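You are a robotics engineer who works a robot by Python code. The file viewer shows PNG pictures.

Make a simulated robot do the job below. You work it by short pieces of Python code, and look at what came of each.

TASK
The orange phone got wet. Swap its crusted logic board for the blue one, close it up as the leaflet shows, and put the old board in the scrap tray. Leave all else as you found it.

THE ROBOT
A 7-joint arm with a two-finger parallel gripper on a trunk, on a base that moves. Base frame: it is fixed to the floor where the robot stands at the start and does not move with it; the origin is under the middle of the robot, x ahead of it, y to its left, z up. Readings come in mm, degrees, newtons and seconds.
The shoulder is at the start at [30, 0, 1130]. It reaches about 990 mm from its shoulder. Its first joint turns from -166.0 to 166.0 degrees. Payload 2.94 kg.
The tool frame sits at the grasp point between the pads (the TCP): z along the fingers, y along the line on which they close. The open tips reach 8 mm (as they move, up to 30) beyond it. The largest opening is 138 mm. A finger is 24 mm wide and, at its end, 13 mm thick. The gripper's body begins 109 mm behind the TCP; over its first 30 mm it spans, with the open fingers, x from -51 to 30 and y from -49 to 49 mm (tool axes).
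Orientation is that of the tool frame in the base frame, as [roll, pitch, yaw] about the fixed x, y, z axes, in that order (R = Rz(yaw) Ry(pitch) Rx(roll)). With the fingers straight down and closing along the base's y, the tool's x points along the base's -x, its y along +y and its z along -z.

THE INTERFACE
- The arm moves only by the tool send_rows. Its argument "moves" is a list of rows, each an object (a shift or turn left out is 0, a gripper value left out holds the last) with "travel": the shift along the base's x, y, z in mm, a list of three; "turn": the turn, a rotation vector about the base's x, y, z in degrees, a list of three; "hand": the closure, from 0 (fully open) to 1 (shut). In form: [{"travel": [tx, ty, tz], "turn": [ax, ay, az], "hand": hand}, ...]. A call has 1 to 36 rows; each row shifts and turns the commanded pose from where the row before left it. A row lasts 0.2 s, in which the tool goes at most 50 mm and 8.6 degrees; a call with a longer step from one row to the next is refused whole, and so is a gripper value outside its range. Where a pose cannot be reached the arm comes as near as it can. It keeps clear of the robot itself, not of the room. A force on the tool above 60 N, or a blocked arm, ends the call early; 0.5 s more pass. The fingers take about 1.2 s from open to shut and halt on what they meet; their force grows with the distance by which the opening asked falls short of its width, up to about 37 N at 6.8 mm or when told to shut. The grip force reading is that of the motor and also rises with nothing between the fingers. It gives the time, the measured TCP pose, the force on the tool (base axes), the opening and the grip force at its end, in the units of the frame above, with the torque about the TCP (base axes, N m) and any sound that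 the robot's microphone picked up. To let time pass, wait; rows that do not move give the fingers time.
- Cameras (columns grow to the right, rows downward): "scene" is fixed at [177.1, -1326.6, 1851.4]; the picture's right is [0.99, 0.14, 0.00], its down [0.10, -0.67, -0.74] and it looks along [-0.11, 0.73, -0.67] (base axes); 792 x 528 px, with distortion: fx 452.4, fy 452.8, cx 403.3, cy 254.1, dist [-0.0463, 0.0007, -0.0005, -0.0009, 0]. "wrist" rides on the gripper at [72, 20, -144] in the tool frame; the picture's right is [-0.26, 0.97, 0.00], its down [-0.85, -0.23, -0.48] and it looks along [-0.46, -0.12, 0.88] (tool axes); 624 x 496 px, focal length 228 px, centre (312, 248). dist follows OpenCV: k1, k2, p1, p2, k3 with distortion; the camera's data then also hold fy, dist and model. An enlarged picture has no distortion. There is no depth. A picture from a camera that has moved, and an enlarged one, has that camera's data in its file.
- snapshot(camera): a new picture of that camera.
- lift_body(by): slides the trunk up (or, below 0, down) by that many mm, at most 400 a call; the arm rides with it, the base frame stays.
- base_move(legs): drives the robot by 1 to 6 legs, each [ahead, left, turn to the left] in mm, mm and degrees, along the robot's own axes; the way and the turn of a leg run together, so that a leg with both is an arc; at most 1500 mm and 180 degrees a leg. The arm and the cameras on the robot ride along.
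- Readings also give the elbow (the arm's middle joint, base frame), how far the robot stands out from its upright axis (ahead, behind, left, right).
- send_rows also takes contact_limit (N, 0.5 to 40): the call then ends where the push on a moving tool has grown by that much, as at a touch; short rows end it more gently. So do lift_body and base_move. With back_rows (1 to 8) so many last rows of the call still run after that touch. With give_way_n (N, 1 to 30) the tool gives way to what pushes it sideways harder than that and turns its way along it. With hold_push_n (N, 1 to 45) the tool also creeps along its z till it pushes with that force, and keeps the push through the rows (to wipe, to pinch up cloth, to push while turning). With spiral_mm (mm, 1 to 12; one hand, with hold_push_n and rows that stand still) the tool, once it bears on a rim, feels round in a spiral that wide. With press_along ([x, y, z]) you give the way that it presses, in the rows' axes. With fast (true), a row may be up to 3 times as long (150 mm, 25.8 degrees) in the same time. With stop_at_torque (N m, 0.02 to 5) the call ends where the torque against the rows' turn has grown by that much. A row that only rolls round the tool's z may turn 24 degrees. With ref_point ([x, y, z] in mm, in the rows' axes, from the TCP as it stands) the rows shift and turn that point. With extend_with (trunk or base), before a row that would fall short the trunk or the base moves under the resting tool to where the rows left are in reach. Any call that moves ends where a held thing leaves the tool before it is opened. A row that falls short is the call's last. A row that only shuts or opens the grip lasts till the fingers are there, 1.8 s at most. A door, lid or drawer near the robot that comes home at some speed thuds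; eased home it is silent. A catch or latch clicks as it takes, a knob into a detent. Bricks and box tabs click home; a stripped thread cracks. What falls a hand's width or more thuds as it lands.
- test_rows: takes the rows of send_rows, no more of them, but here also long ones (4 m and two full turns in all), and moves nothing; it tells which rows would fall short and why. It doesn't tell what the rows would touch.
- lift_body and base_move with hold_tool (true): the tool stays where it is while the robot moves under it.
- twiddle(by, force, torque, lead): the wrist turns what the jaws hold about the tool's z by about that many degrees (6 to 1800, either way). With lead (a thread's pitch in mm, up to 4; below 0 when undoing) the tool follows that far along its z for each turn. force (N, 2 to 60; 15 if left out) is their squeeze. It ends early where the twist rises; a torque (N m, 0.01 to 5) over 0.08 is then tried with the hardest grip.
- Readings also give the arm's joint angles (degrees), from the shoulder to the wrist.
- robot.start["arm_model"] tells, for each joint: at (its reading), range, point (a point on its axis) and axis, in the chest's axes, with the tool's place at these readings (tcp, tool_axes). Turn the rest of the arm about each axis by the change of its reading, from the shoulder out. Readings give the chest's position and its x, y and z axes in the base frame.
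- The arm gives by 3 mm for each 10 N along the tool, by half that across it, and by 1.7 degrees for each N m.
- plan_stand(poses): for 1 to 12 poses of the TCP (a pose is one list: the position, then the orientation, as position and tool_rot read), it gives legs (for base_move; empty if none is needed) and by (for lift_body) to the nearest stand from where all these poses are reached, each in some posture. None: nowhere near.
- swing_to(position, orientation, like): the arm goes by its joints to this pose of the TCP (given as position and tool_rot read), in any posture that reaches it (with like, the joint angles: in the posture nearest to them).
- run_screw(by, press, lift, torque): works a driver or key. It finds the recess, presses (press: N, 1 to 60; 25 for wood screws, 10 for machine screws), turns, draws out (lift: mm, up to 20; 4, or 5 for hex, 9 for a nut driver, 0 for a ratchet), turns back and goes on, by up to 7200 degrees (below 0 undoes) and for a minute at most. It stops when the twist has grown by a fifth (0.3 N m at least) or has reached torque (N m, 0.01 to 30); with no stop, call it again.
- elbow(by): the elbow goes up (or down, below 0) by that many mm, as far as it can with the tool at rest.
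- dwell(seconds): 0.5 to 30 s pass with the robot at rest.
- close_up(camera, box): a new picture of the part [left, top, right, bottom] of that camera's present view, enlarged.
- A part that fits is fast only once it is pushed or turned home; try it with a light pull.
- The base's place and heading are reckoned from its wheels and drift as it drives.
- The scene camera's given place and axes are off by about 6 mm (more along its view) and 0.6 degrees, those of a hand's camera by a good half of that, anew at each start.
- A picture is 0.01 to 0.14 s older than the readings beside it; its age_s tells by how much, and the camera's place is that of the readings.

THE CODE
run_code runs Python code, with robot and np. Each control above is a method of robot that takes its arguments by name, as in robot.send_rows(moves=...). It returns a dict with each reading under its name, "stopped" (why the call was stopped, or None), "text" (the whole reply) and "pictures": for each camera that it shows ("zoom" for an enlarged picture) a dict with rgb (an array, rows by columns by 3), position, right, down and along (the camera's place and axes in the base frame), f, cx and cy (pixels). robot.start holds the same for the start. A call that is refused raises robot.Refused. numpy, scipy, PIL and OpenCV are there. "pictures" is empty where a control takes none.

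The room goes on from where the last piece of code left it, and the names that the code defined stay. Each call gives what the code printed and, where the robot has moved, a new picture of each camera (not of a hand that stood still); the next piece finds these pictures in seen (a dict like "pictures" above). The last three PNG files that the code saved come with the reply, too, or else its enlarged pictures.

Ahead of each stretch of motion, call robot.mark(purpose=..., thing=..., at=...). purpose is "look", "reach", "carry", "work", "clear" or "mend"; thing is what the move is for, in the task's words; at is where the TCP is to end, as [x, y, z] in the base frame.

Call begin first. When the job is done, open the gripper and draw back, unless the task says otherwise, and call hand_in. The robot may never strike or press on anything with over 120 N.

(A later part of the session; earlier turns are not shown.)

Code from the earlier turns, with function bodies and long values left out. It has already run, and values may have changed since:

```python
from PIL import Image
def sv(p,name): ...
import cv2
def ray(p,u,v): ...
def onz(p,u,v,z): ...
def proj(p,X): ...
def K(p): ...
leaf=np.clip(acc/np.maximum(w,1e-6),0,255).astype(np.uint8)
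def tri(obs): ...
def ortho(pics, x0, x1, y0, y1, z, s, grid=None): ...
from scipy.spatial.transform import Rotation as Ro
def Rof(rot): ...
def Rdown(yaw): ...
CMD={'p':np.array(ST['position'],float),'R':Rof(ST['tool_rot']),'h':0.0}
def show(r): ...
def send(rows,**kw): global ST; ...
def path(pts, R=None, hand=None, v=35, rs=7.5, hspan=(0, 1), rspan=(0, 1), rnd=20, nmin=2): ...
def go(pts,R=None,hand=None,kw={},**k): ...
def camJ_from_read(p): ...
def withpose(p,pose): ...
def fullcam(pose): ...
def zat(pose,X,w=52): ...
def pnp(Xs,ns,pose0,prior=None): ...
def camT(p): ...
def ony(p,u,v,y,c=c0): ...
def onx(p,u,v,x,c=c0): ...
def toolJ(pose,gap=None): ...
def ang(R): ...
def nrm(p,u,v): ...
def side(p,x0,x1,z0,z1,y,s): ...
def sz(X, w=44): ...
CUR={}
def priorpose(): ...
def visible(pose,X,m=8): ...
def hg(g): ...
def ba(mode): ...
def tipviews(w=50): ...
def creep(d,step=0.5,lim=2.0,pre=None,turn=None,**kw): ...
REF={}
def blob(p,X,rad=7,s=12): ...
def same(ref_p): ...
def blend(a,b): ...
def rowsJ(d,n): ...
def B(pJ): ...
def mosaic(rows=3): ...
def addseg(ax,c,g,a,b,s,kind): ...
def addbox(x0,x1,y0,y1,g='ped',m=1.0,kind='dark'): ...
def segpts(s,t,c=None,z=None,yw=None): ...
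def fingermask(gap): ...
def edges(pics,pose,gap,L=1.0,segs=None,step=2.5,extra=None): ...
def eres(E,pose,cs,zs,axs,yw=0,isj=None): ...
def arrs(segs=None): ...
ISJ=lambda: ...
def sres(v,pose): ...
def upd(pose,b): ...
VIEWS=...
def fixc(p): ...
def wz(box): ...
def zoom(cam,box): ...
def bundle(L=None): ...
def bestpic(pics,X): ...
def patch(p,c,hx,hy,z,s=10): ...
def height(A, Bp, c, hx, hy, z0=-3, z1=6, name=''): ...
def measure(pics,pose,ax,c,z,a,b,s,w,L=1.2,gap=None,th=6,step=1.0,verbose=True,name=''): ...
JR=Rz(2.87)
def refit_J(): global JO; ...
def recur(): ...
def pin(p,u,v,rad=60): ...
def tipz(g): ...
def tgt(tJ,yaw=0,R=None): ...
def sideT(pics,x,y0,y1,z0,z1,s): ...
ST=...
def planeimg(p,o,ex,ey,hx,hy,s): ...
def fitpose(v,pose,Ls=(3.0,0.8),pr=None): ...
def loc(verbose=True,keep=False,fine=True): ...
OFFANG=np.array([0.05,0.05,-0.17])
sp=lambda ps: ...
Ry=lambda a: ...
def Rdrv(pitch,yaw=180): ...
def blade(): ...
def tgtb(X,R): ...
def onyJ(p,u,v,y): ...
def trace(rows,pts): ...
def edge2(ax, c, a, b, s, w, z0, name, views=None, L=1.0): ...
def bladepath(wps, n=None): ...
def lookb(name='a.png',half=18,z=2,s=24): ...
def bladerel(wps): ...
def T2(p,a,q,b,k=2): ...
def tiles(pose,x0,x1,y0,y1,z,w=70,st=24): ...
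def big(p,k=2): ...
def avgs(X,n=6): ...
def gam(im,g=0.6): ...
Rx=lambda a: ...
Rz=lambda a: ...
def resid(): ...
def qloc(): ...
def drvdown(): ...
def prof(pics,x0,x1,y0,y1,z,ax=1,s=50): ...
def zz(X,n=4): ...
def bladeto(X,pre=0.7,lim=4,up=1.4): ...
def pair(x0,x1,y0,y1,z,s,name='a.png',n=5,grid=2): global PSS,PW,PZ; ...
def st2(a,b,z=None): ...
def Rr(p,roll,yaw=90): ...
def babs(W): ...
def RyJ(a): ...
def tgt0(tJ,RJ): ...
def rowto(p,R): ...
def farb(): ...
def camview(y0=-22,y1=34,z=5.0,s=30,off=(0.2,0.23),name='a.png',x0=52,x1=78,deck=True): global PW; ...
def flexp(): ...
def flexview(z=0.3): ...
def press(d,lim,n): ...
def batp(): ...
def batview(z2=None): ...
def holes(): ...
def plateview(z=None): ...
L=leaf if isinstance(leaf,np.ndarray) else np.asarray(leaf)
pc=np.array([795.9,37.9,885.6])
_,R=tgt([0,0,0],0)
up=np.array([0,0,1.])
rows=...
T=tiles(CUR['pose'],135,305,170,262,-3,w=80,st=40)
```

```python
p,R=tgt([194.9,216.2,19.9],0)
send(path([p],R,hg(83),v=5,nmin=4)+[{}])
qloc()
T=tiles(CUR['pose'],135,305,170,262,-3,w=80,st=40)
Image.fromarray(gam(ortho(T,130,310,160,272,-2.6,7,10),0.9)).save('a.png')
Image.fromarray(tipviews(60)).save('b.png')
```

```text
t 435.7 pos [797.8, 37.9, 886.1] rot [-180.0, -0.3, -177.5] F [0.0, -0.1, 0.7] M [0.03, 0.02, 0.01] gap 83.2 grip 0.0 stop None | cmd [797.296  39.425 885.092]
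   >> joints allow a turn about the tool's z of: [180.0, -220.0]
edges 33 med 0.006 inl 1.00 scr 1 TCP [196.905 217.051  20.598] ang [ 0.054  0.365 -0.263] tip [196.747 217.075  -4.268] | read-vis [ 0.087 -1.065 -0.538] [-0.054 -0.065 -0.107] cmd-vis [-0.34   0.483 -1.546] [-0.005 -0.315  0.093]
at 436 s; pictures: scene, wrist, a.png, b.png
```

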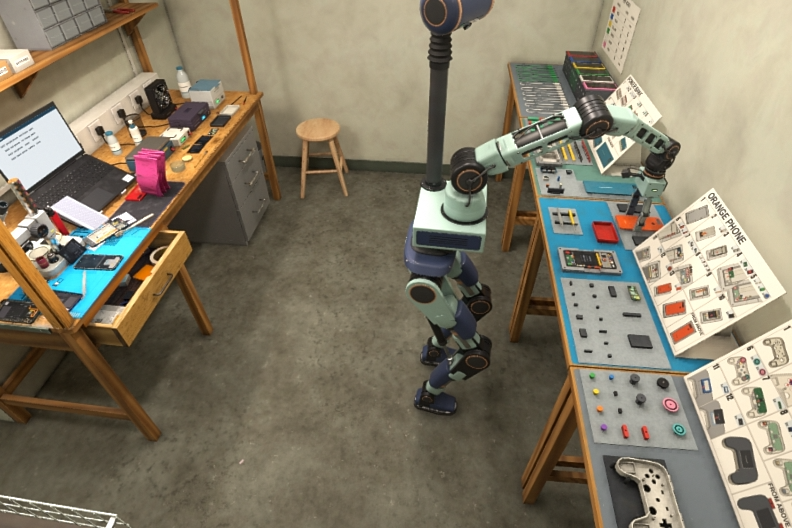

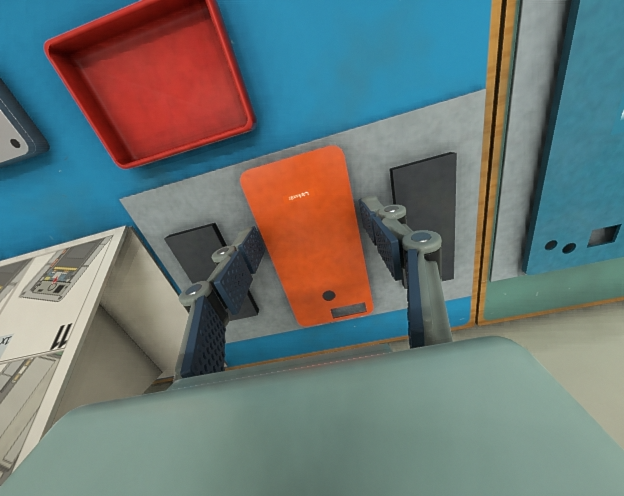

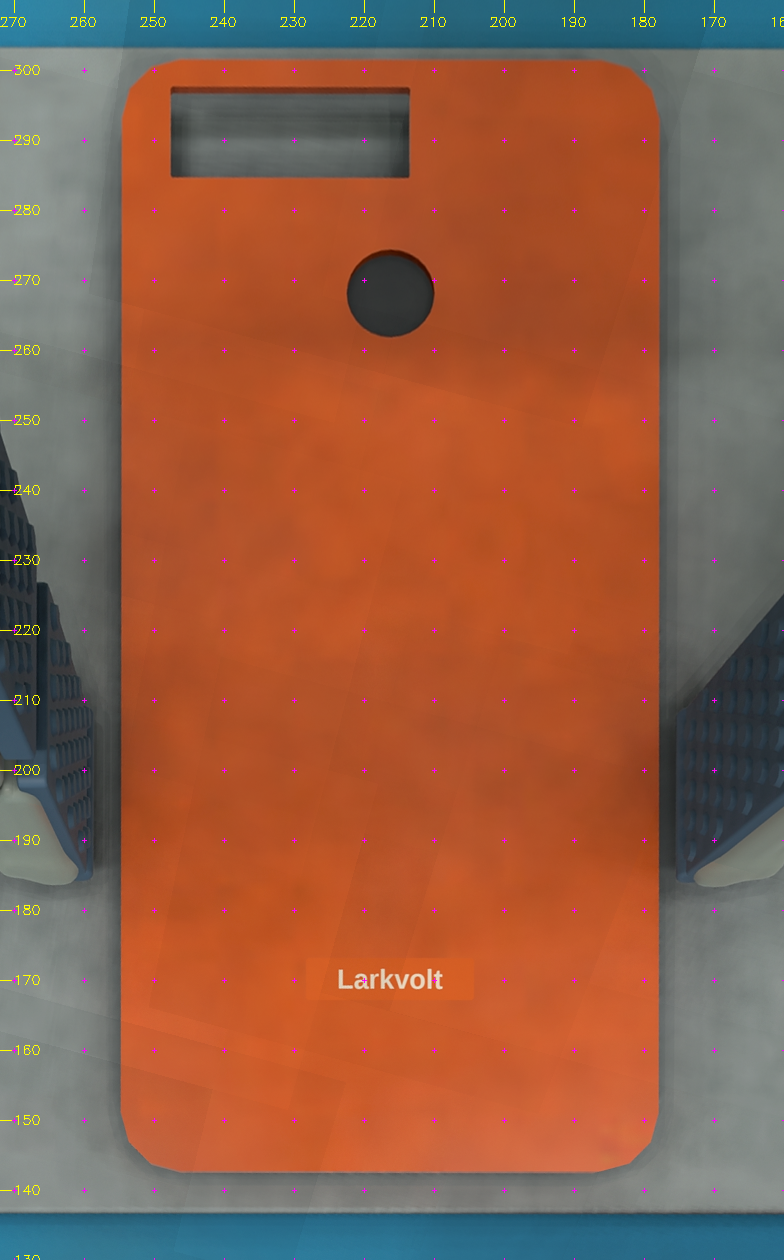

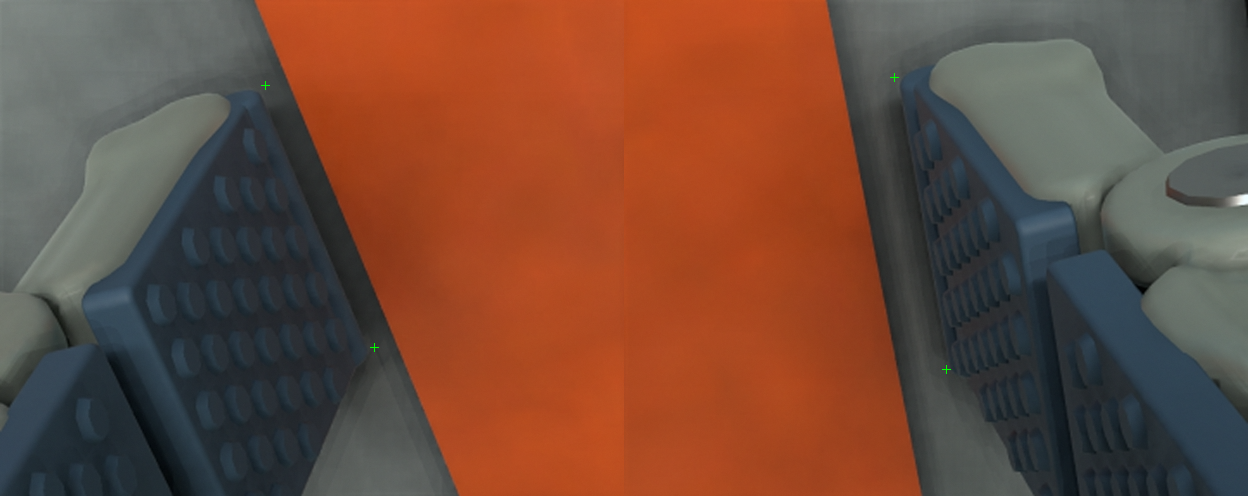

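```python
rows=rowsJ([-1.0,-0.5,-0.7],2)
rows[1]['hand']=hg(80)
send(rows+[{'hand':hg(75)},{'hand':hg(70.5)},{},{}])
qloc()
T=tiles(CUR['pose'],135,305,170,262,-3,w=80,st=40)
Image.fromarray(gam(ortho(T,130,310,160,272,-2.6,7,10),0.9)).save('a.png')
Image.fromarray(tipviews(60)).save('b.png')
```

```text
t 437.5 pos [796.9, 39.4, 885.0] rot [179.9, -0.5, -177.5] F [-0.4, 0.3, 0.4] M [-0.01, 0.01, 0.02] gap 76.9 grip 31.1 stop None | cmd [796.322  38.875 884.392]
   >> mean force: [0.12, 0.01, -0.09]
   >> joints allow a turn about the tool's z of: [180.0, -220.0]
edges 32 med 0.006 inl 1.00 scr 1 TCP [195.865 216.687  19.319] ang [ 0.079  0.504 -0.361] tip [195.638 216.724  -6.557] | read-vis [ 0.303  0.842 -0.36 ] [ 0.022 -0.005 -0.009] cmd-vis [-0.301  0.347 -0.967] [-0.03  -0.454  0.191]
at 438 s; pictures: scene, wrist, a.png, b.png
```

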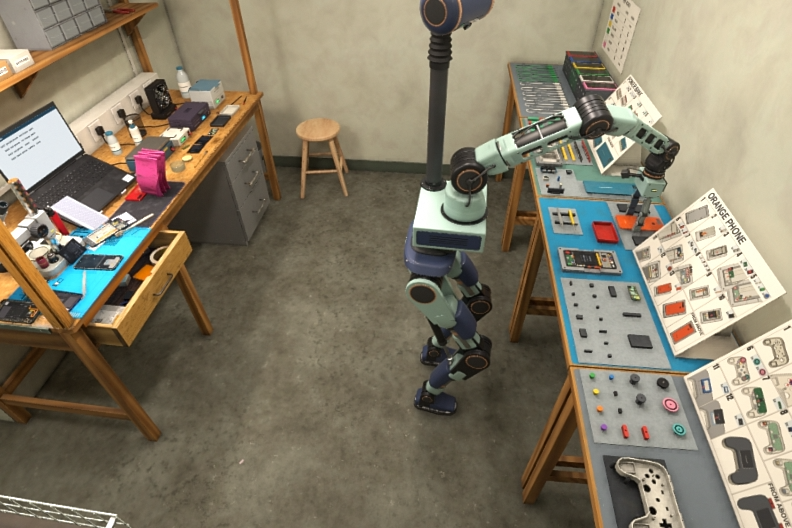

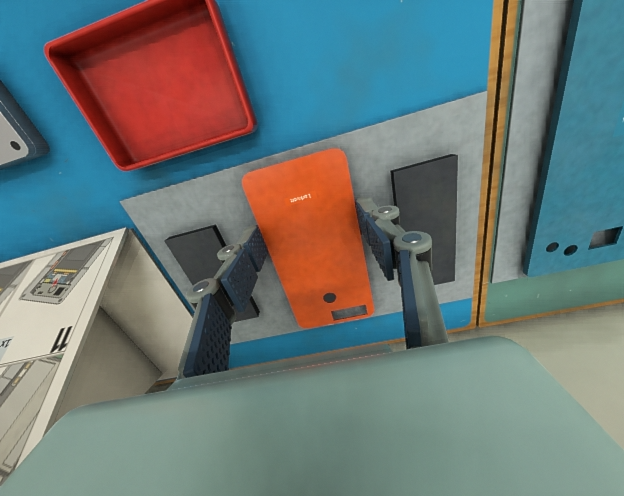

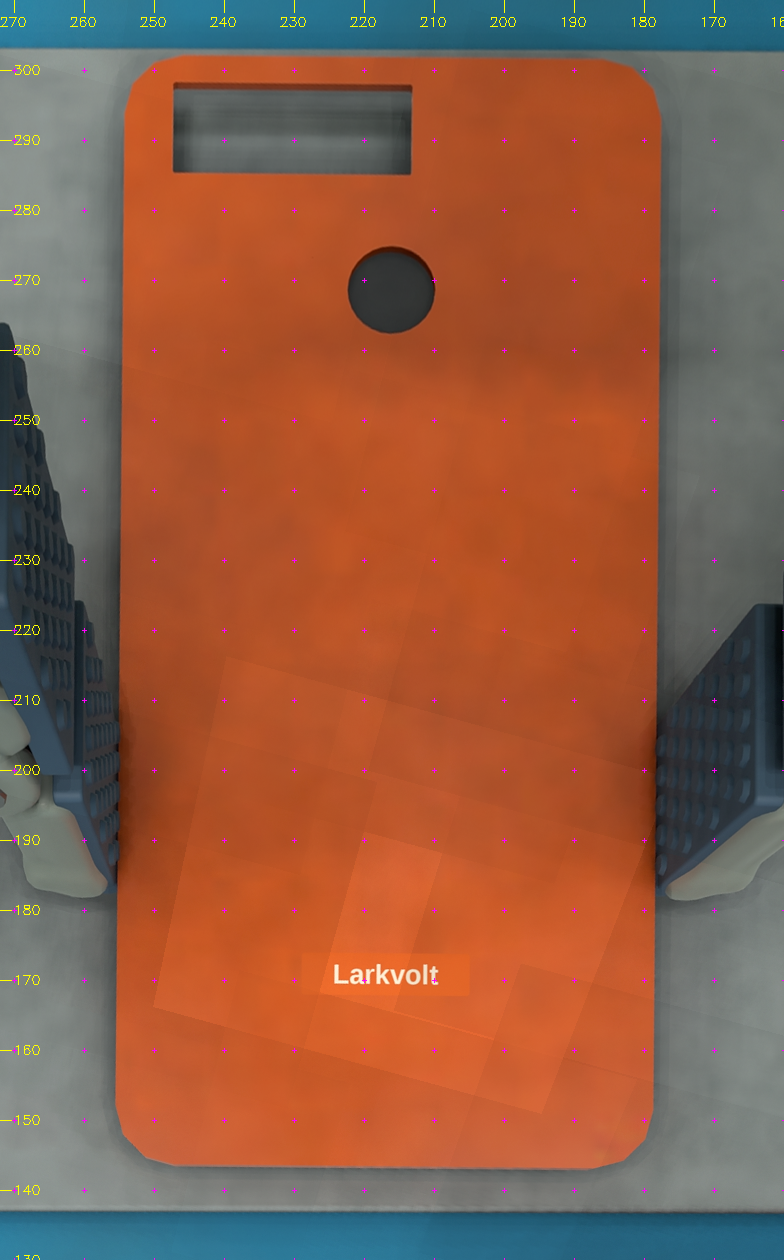

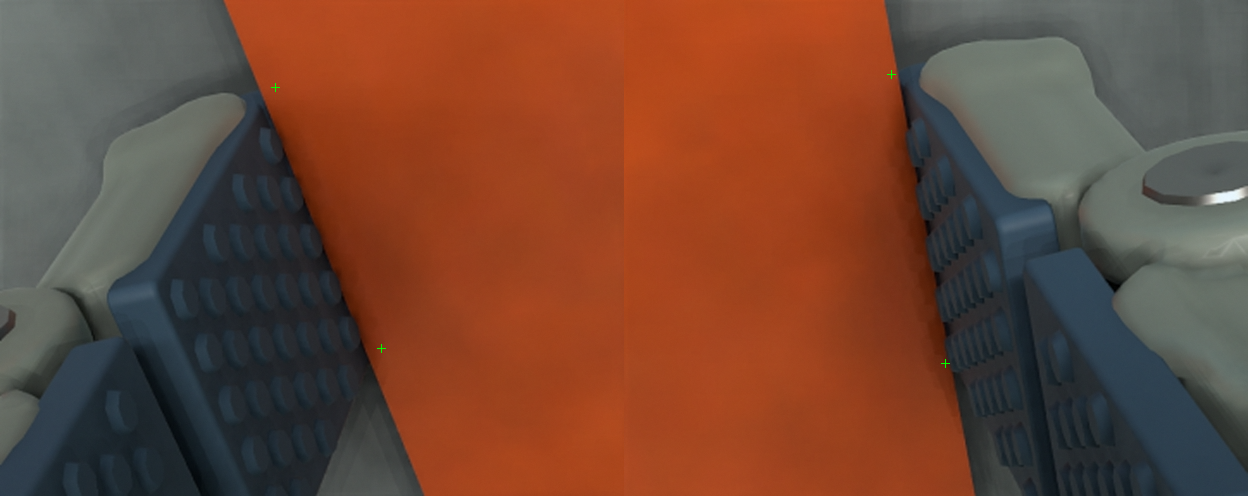

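```python
from scipy.optimize import least_squares
from scipy.ndimage import map_coordinates
fc=fullcam(CUR['pose'])
def backp(p,uv,z):
    o=np.array(p['position']);d=np.array(p['along'])+np.array(p['right'])*(uv[0]-p['cx'])/p['f']+np.array(p['down'])*(uv[1]-p['cy'])/p['f']
    return o+d*(z-o[2])/d[2]
print(backp(fc,(130,229),-14.9),backp(fc,(215,355),-14.9))
```

```text
[160.685  67.185 -14.9  ] [326.93   63.637 -14.9  ]
at 438 s; pictures: none, as the robot has not moved
```

```python
HW,HL=38.4,79.45
def covmodel():
    P=[];N=[];K=[]
    for x in np.r_[np.linspace(-68,-46,8),np.linspace(0,68,20)]:
        for s in (1,-1): P.append([x,s*HW,0]);N.append([0,s,0]);K.append(0)
    for y in np.linspace(-27,27,16):
        P.append([HL,y,0]);N.append([1,0,0]);K.append(1)
        P.append([-HL,y,-3.5]);N.append([-1,0,0]);K.append(2)
    for y in np.linspace(-1,30,10): P.append([62.75,y,0]);N.append([1,0,0]);K.append(3)
    for a in np.radians(np.linspace(110,250,9)): P.append([46.05+6.2*np.cos(a),6.2*np.sin(a),0]);N.append([-np.cos(a),-np.sin(a),0]);K.append(4)
    return np.array(P,float),np.array(N,float),np.array(K)
CP,CN,CK=covmodel()
def covfit(t0,R0,pics=None,ranges=(2.5,1.0,0.6),verbose=True):
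    if pics is None:
        pics=[zat(CUR['pose'],t0+R0@np.array([x,y,0.]),72) for x in (-66,-10,30,64) for y in (-24,24)]
    t=t0.copy();R=R0.copy()
    for rg in ranges:
        obs=[]
        for P,N,K in zip(CP,CN,CK):
            X=t+R@P;n=R@N
            best=None
            for p in pics:
                uv=proj(p,X);h,w=p['rgb'].shape[:2];m=min(uv[0],w-uv[0],uv[1],h-uv[1])
                if m>20 and (best is None or m>best[0]): best=(m,p)
            if best is None: continue
            p=best[1]
            if 'og' not in p:
                a=p['rgb'].astype(np.float32);p['og']=cv2.GaussianBlur(a[...,0]-a[...,2],(0,0),1.0)
            s=np.arange(-rg,rg+1e-6,0.03);tg=np.cross(n,R[:,2])
            v=np.mean([map_coordinates(p['og'],proj(p,X+s[:,None]*n+k*tg)[:,::-1].T,order=1) for k in ((-.6,-.3,0,.3,.6) if K<4 else (0,))],0)
            g=-np.gradient(cv2.GaussianBlur(v[:,None].astype(np.float32),(0,0),2).ravel());i=int(np.argmax(g))
            if i<3 or i>len(s)-4 or g[i]<1.5: continue
            w_=np.clip(g[max(0,i-8):i+9]-g[i]*.5,0,None);s0=(s[max(0,i-8):i+9]*w_).sum()/w_.sum()
            Y=X+s0*n;o=np.array(p['position']);pl=np.cross(Y-o,tg);pl/=np.linalg.norm(pl)
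            obs.append((P,o,pl*np.sign(pl@n),K))
        PP=np.array([o[0] for o in obs]);OO=np.array([o[1] for o in obs]);LL=np.array([o[2] for o in obs]);KK=np.array([o[3] for o in obs])
        def f(q):
            Rq=Ro.from_rotvec(q[3:],degrees=True).as_matrix()@R
            return (((t+q[:3]+PP@Rq.T)-OO)*LL).sum(1)
        r=least_squares(f,np.zeros(6),loss='soft_l1',f_scale=0.04);res=f(r.x)
        t=t+r.x[:3];R=Ro.from_rotvec(r.x[3:],degrees=True).as_matrix()@R
    if verbose: print('cover',t,'ang',Ro.from_matrix(R).as_rotvec(degrees=True),'n',len(res),'res by kind',[(int(k),int((KK==k).sum()),round(float(np.median(res[KK==k])),3)) for k in np.unique(KK)],'mad',np.median(np.abs(res)).round(3))
    return t,R
ct,cR=covfit(np.array([222.5,216.5,-2.6]),Ro.from_euler('z',-0.45,degrees=True).as_matrix())
CT=(CUR['R'].T@(ct-CUR['t']),CUR['R'].T@cR);print(CT[0])
# seated reference
covfit(np.array([0,0.2,4.65]),np.eye(3),pics=[dict(p) for p in REF['cover']['pics']])
```

```text
cover [223.166 216.557  -2.903] ang [-0.41   0.265 -0.533] n 103 res by kind [(0, 54, -0.028), (1, 16, -0.034), (2, 14, 0.027), (3, 10, 0.09), (4, 9, 0.1)] mad 0.034
[-27.495   0.012  21.981]
cover [0.175 0.308 4.449] ang [-0.257  0.012 -0.078] n 76 res by kind [(0, 37, -0.009), (1, 16, -0.043), (2, 4, 0.275), (3, 10, 0.057), (4, 9, 0.025)] mad 0.02
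at 438 s; pictures: 3367_zoom.png, 3368_zoom.png, 3369_zoom.png
```

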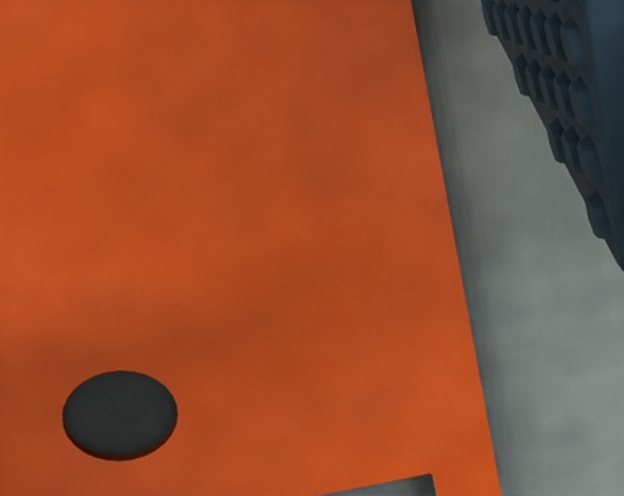

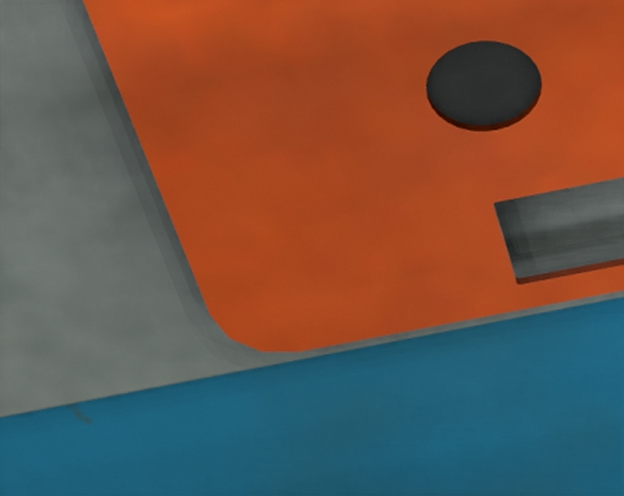

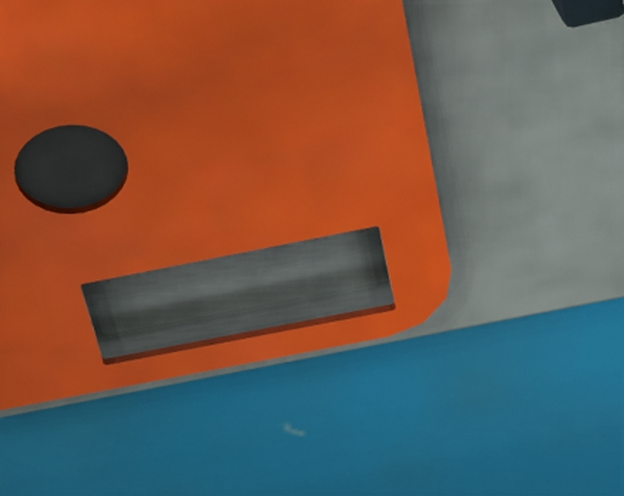

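```python
def covtgt(c,ang=(-0.26,0,0)):
    Rc=Ro.from_rotvec(ang,degrees=True).as_matrix()
    Rt=Rc@CT[1].T
    return np.array(c,float)-Rt@CT[0],Rt
tJ,RJ=covtgt([-0.18,-0.35,10.0])
print(tJ,ang(RJ))
p=B(tJ+[0.5,0.1,-0.2]);R=JR@Ro.from_rotvec(OFFANG,degrees=True).as_matrix()@RJ
robot.mark(purpose='carry',thing='back cover',at=B(covtgt([-0.18,-0.35,4.45])[0]).tolist())
rows=path([CMD['p']+[0,0,36],B([40,130,58]),p+JR@np.array([3,8,22]),p],R,None,v=30,rnd=45,rspan=(0.2,0.8))
print(len(rows))
send(rows+[{}])
qloc()
ct,cR=covfit(CUR['t']+CUR['R']@CT[0],CUR['R']@CT[1])
print(CUR['R'].T@(ct-CUR['t']),CT[0])
T=tiles(CUR['pose'],-84,84,-42,42,8,w=72,st=36)
Image.fromarray(gam(ortho(T,-88,88,-48,48,ct[2],8,10),0.9)).save('a.png')
```

```text
[-27.582  -0.533  32.096] [0.228 0.241 0.173]
19
t 441.6 pos [586.4, -191.1, 898.1] rot [179.8, -0.6, -177.2] F [-0.1, -0.6, -0.6] M [0.01, -0.03, 0.0] gap 76.9 grip 31.0 stop None | cmd [ 584.843 -189.467  897.936]
   >> joints allow a turn about the tool's z of: [240.0, -220.0]
edges 125 med 0.030 inl 1.00 scr 2 TCP [-26.565  -1.63   32.661] ang [ 0.22   0.796 -0.19 ] tip [-26.924  -1.53    6.786] | read-vis [ 0.956 -0.512 -0.601] [-0.019 -0.196  0.118] cmd-vis [-0.517  1.197 -0.765] [ 0.06  -0.505  0.191]
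cover [ 0.506 -1.643 10.313] ang [-0.162  0.518 -0.337] n 104 res by kind [(0, 55, -0.019), (1, 16, -0.033), (2, 14, 0.104), (3, 10, 0.072), (4, 9, 0.093)] mad 0.025
[-27.379  -0.008  21.97 ] [-27.495   0.012  21.981]
at 442 s; pictures: scene, wrist, a.png
```

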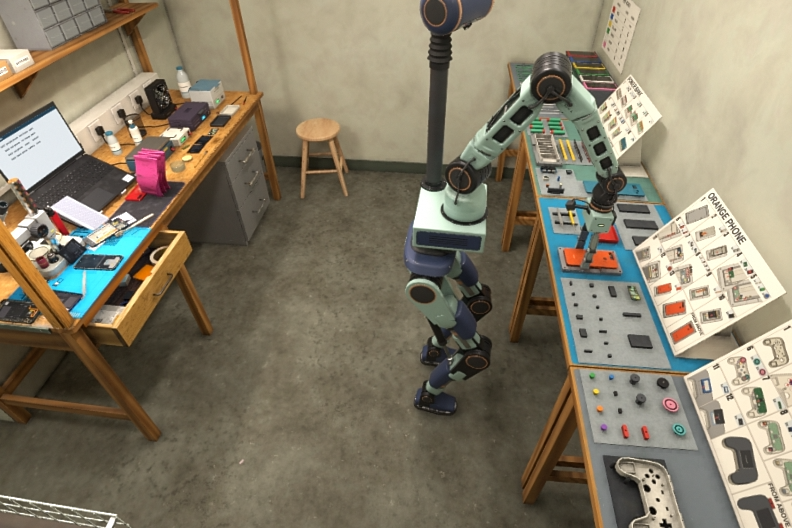

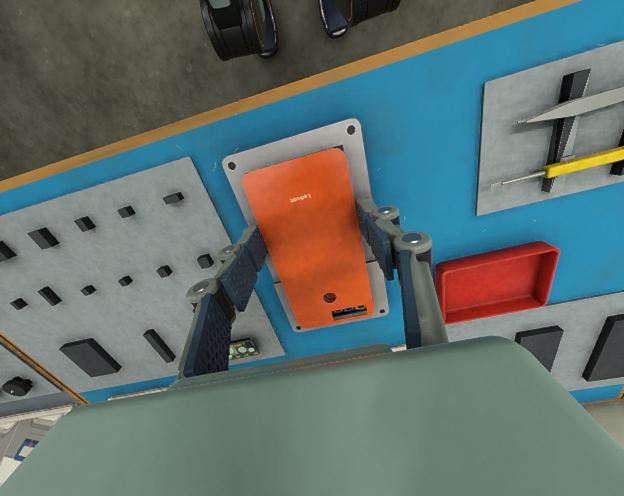

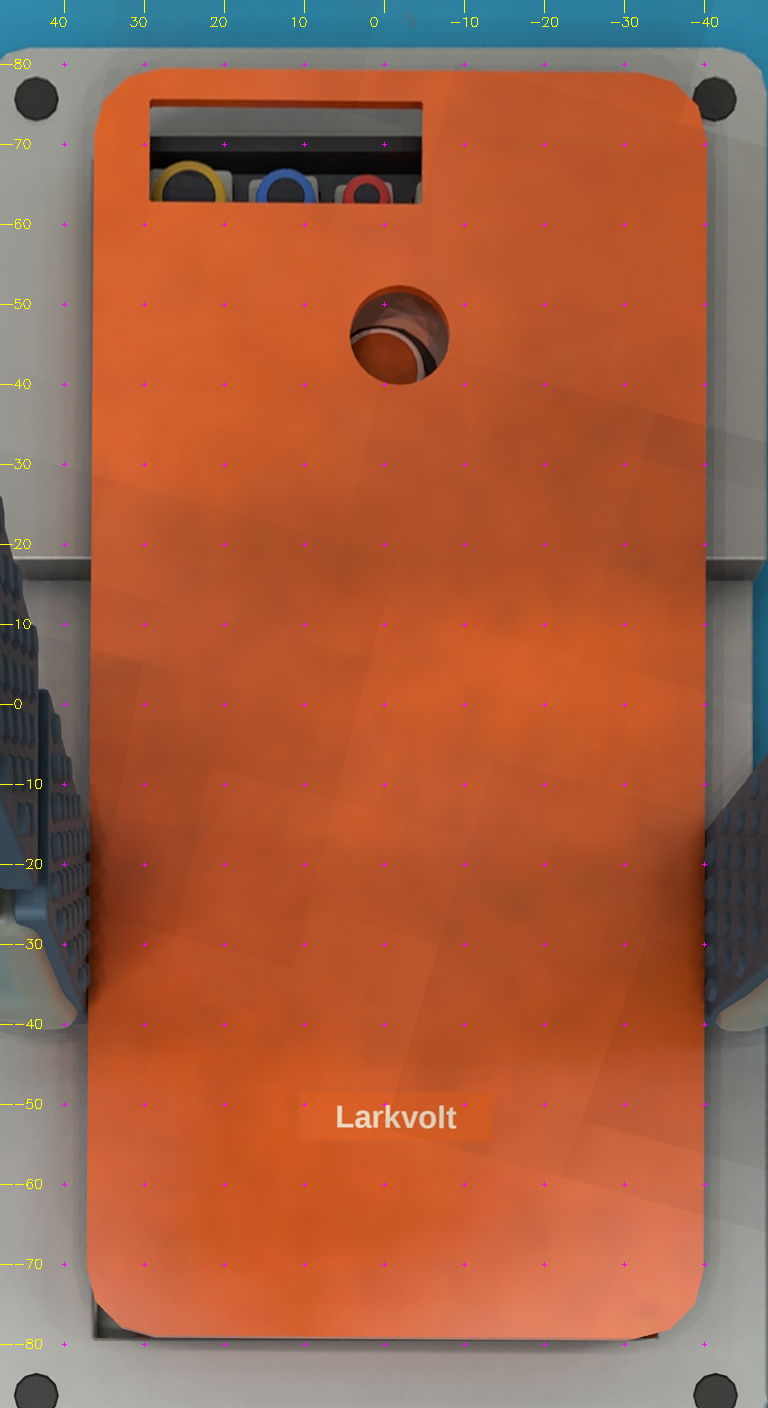

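```python
def covmove(c,angs=(-0.2,0,-0.03),n=3,**kw):
    Rc=Ro.from_rotvec(angs,degrees=True).as_matrix()
    D=Rc@cR.T
    tn=np.array(c,float)+D@(CUR['t']-ct)
    d=JR@(tn-CUR['t']);rv=JR@Ro.from_matrix(D).as_rotvec(degrees=True)
    print('d',JR.T@d,'rv',JR.T@rv)
    r=send([{'travel':(d/n).tolist(),'turn':(rv/n).tolist()} for _ in range(n)]+[{}],**kw)
    if r['stopped']: CMD['R']=Rof(ST['tool_rot'])
    return r
def covlook(pic=True):
    global ct,cR
    qloc()
    ct,cR=covfit(CUR['t']+CUR['R']@CT[0],CUR['R']@CT[1])
    print('in hand',CUR['R'].T@(ct-CUR['t']),Ro.from_matrix(CUR['R'].T@cR@CT[1].T).as_rotvec(degrees=True))
    if pic:
        T=tiles(CUR['pose'],-84,84,-42,42,ct[2],w=72,st=36)
        Image.fromarray(gam(ortho(T,-88,88,-48,48,ct[2],8,10),0.9)).save('a.png')
covmove([-0.3,-0.6,7.5])
covlook()
```

```text
d [-1.006  0.912 -3.058] rv [-0.038 -0.517  0.308]
t 442.7 pos [584.3, -188.9, 895.0] rot [179.8, 0.3, -176.8] F [-0.7, 0.4, -0.7] M [-0.03, 0.01, 0.01] gap 76.9 grip 31.0 stop None | cmd [ 583.792 -188.607  894.878]
   >> joints allow a turn about the tool's z of: [240.0, -220.0]
edges 119 med 0.027 inl 1.00 scr 2 TCP [-27.986  -0.384  29.17 ] ang [ 0.274 -0.135  0.363] tip [-27.926  -0.26    3.293] | read-vis [ 0.39   0.545 -0.21 ] [-0.073 -0.165 -0.033] cmd-vis [-0.102  0.863 -0.332] [-0.034 -0.091 -0.051]
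cover [-0.473 -0.113  7.247] ang [-0.115 -0.383  0.209] n 103 res by kind [(0, 54, -0.027), (1, 16, -0.026), (2, 14, 0.029), (3, 10, 0.084), (4, 9, 0.144)] mad 0.029
in hand [-27.462  -0.009  21.988] [-0.098 -0.006 -0.02 ]
at 443 s; pictures: scene, wrist, a.png
```

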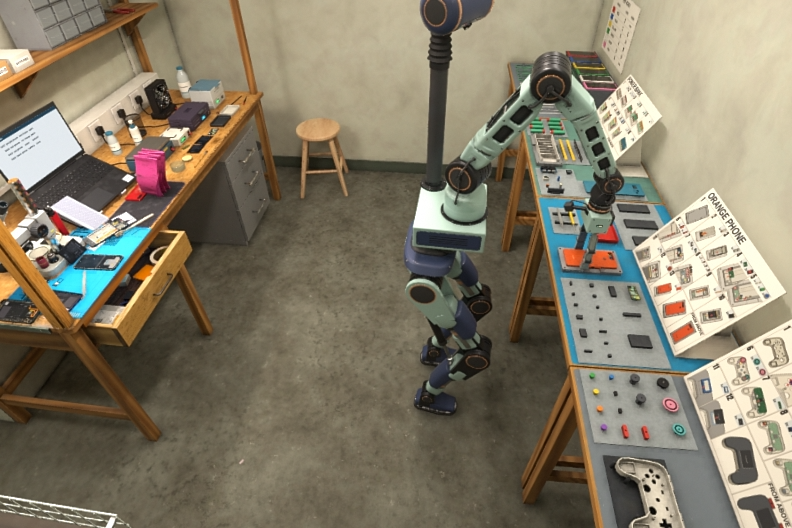

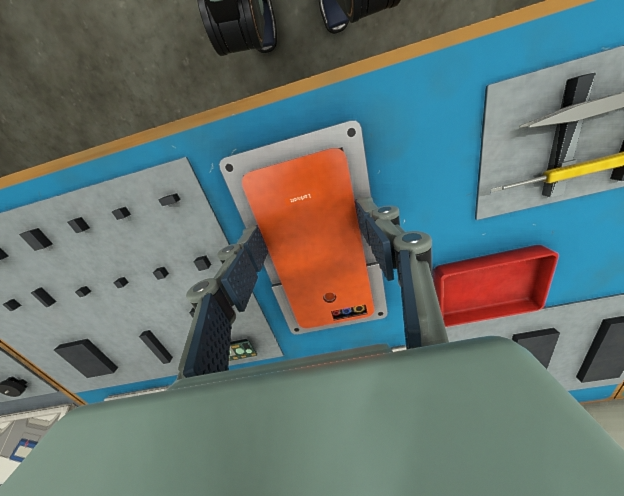

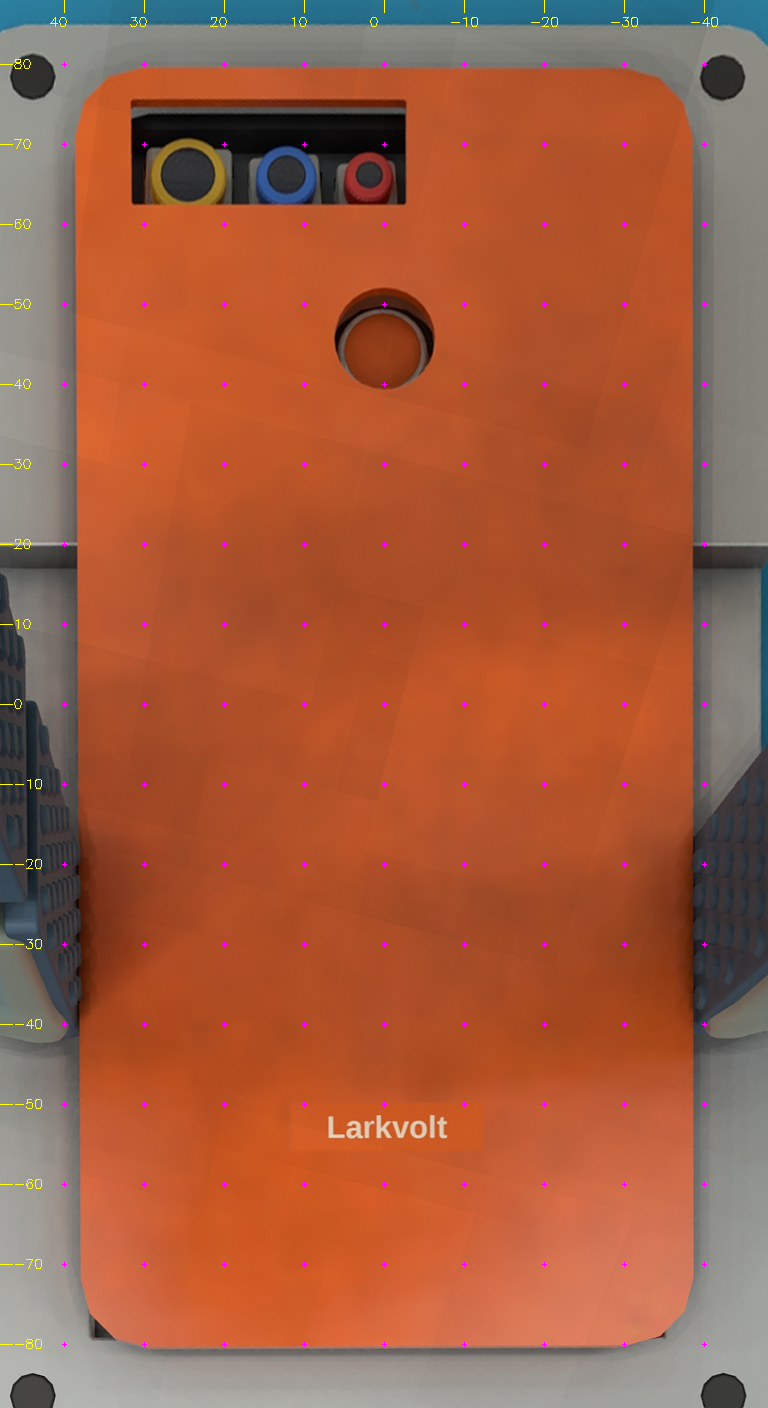

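```python
covmove([-0.28,-0.3,5.6],angs=(-0.15,-0.25,0.1),n=3,contact_limit=6)
covlook()
```

```text
d [ 0.244 -0.121 -1.583] rv [-0.035  0.132 -0.109]
t 443.6 pos [583.4, -189.9, 894.2] rot [179.8, 0.4, -176.8] F [0.1, 0.6, -0.9] M [-0.03, 0.01, -0.03] gap 76.9 grip 30.9 stop None | cmd [ 584.042 -188.715  893.295]
   >> joints allow a turn about the tool's z of: [240.0, -220.0]
edges 118 med 0.026 inl 1.00 scr 2 TCP [-27.899  -0.477  28.295] ang [ 0.281 -0.219  0.356] tip [-27.801  -0.349   2.418] | read-vis [-0.646 -0.316 -0.135] [-0.08  -0.18  -0.026] cmd-vis [ 0.054  0.835 -1.04 ] [-0.076  0.126 -0.153]
cover [-0.352 -0.199  6.389] ang [-0.179 -0.463  0.201] n 103 res by kind [(0, 54, -0.026), (1, 16, -0.033), (2, 14, 0.034), (3, 10, 0.062), (4, 9, 0.127)] mad 0.032
in hand [-27.464  -0.001  22.012] [-0.027 -0.002 -0.02 ]
at 444 s; pictures: scene, wrist, a.png
```

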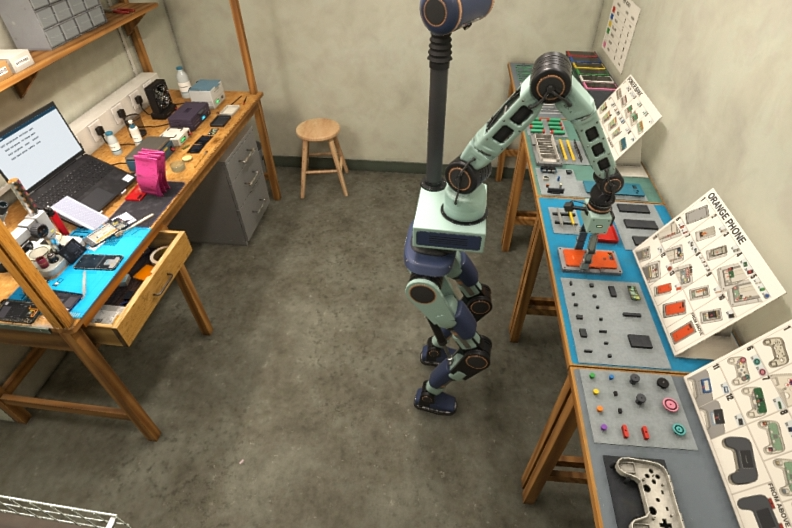

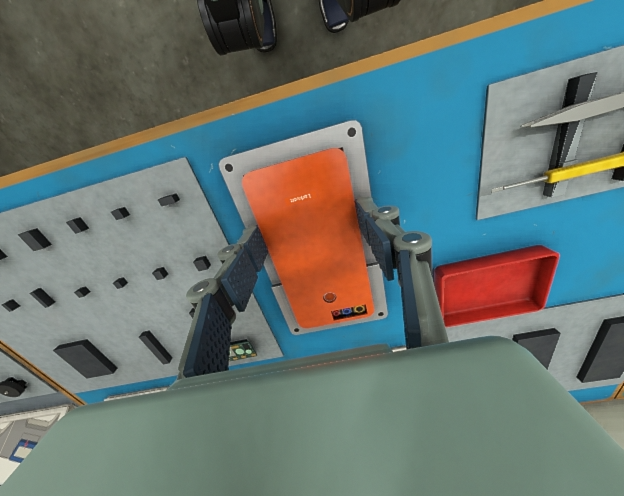

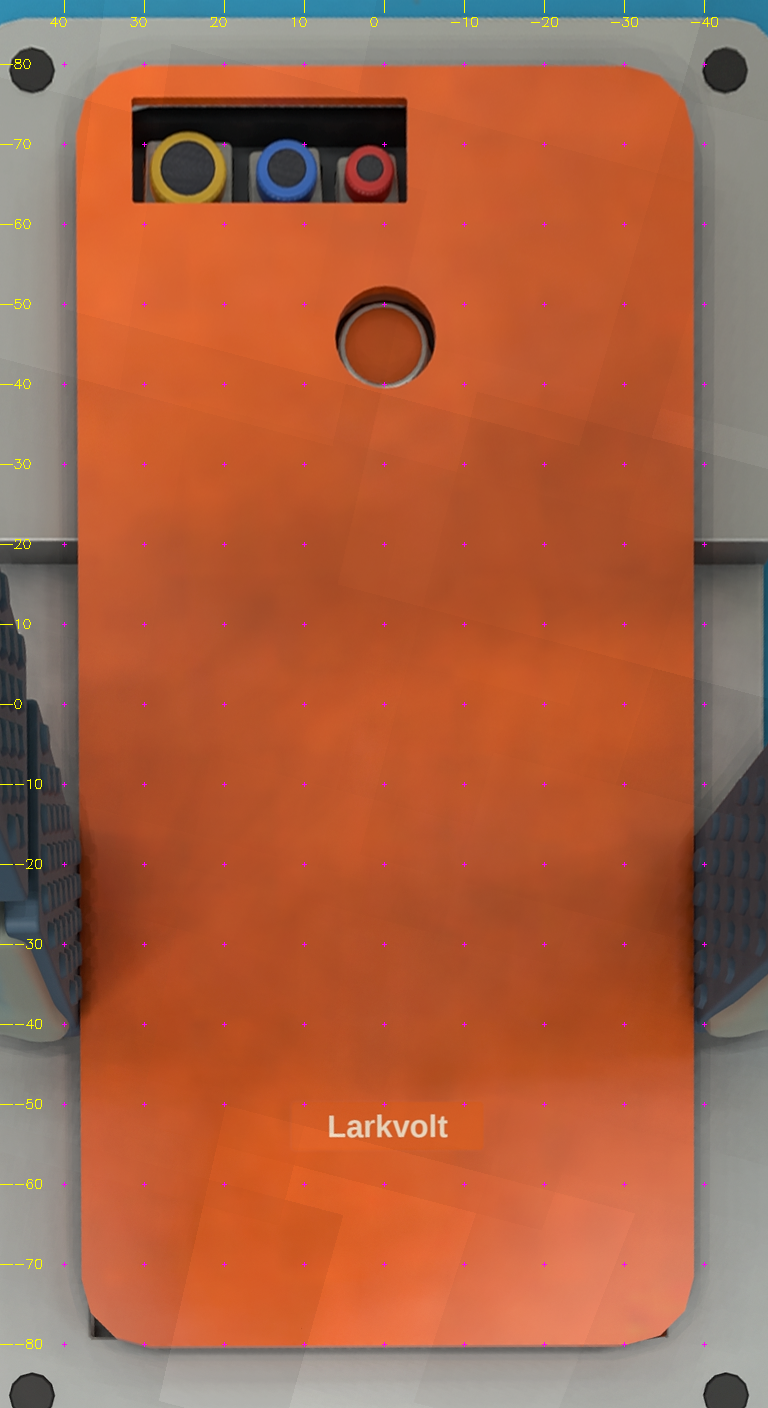

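```python
robot.mark(purpose='work',thing='back cover',at=B([-27.7,-0.5,26.4]).tolist())
rv=JR@np.array([0,0.45,-0.15])
rows=[{'travel':(JR@np.array([0.05,-0.03,-0.5])).tolist(),'turn':(rv/2).tolist()} for _ in range(2)]+rowsJ([0,0,-5.6],7)+[{},{}]
r=send(rows,contact_limit=14)
if r['stopped']: CMD['R']=Rof(ST['tool_rot'])
covlook()
```

```text
t 446.0 pos [585.5, -188.9, 892.1] rot [180.0, -0.1, -176.9] F [-1.3, 0.6, 13.0] M [-0.05, 0.11, 0.03] gap 76.9 grip 30.6 stop None | cmd [ 584.145 -188.77   886.695]
   >> mean force: [-1.22, 0.4, 13.28]
   >> joints allow a turn about the tool's z of: [240.0, -220.0]
   >> heard: snap
edges 112 med 0.023 inl 1.00 scr 2 TCP [-27.369  -0.571  26.463] ang [0.092 0.272 0.356] tip [-27.492  -0.53    0.586] | read-vis [ 0.971  0.671 -0.403] [-0.092 -0.172 -0.126] cmd-vis [-0.376  0.869 -5.808] [ 0.113  0.084 -0.304]
cover [-0.014 -0.367  4.323] ang [-0.381  0.028  0.205] n 103 res by kind [(0, 54, -0.027), (1, 16, -0.036), (2, 14, 0.034), (3, 10, 0.068), (4, 9, 0.122)] mad 0.031
in hand [-27.46   -0.002  22.01 ] [-0.015 -0.002 -0.022]
at 446 s; pictures: scene, wrist, a.png
```

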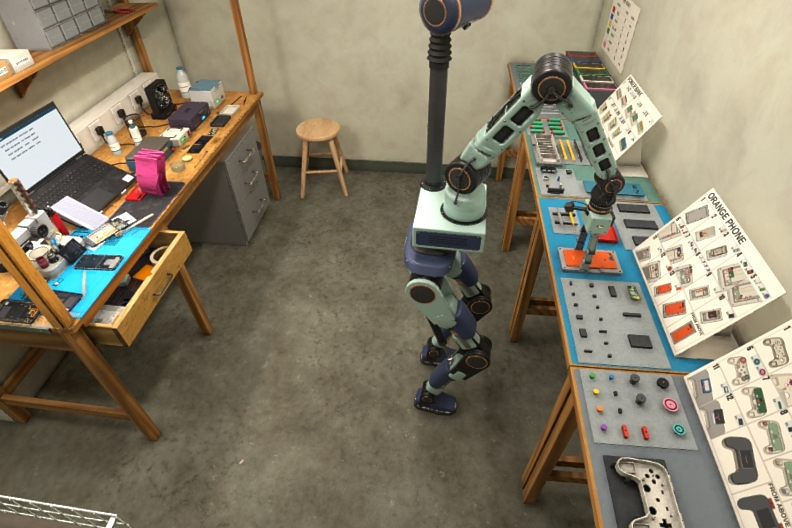

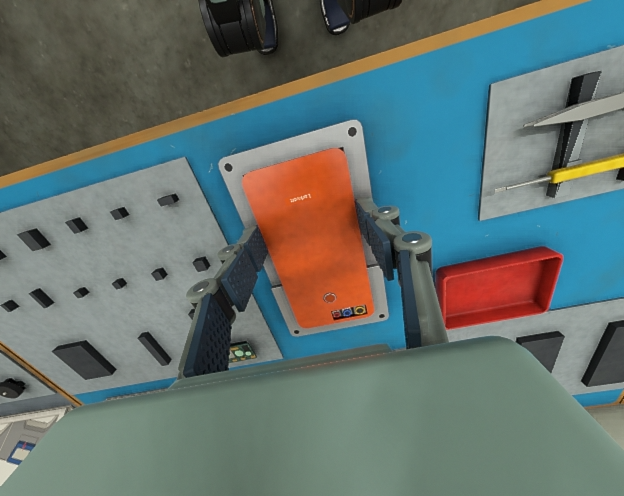

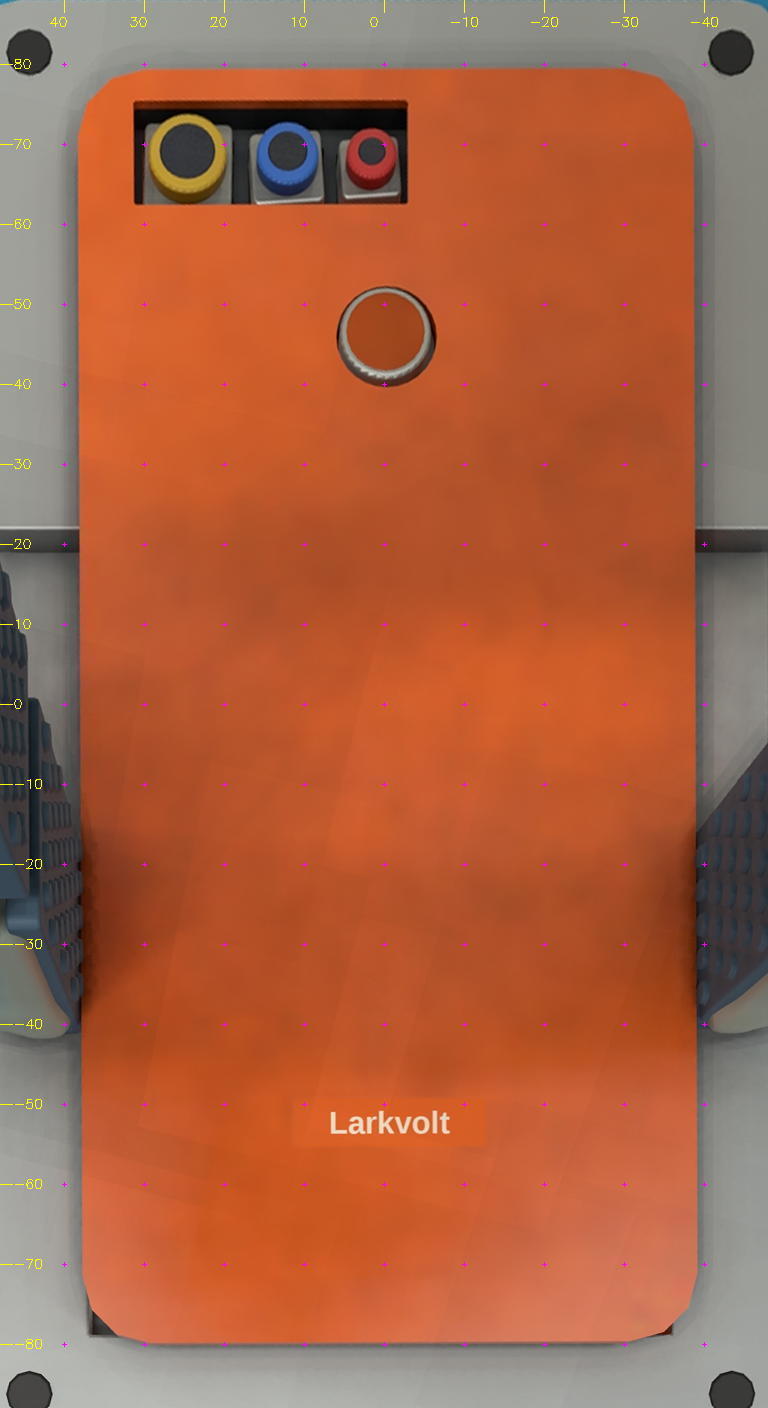

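```python
r=send(rowsJ([0,0,7.2],5)+[{},{},{}])
covlook(False)
T=tiles(CUR['pose'],36,84,-12,36,ct[2],w=56,st=24)
Image.fromarray(gam(ortho(T,34,88,-20,44,ct[2],14,10),0.9)).save('a.png')
sv(sz([0,-38,2],70),'b.png')
```

```text
t 447.7 pos [585.6, -189.5, 894.4] rot [179.9, -0.3, -176.8] F [0.5, -0.5, -1.6] M [0.04, 0.04, 0.0] gap 76.9 grip 30.9 stop None | cmd [ 584.145 -188.77   893.895]
   >> mean force: [0.31, -0.03, -1.83]
   >> joints allow a turn about the tool's z of: [240.0, -220.0]
edges 118 med 0.025 inl 1.00 scr 2 TCP [-27.396  -0.609  28.174] ang [0.239 0.372 0.354] tip [-27.564  -0.502   2.297] | read-vis [1.068 0.106 0.186] [-0.14  -0.072 -0.024] cmd-vis [-0.349  0.907 -0.319] [-0.034 -0.016 -0.302]
cover [-0.099 -0.346  5.988] ang [-0.22   0.127  0.205] n 103 res by kind [(0, 54, -0.024), (1, 16, -0.032), (2, 14, 0.037), (3, 10, 0.068), (4, 9, 0.123)] mad 0.028
in hand [-27.441   0.002  22.008] [-0.028 -0.003 -0.024]
at 448 s; pictures: scene, wrist, a.png, b.png
```

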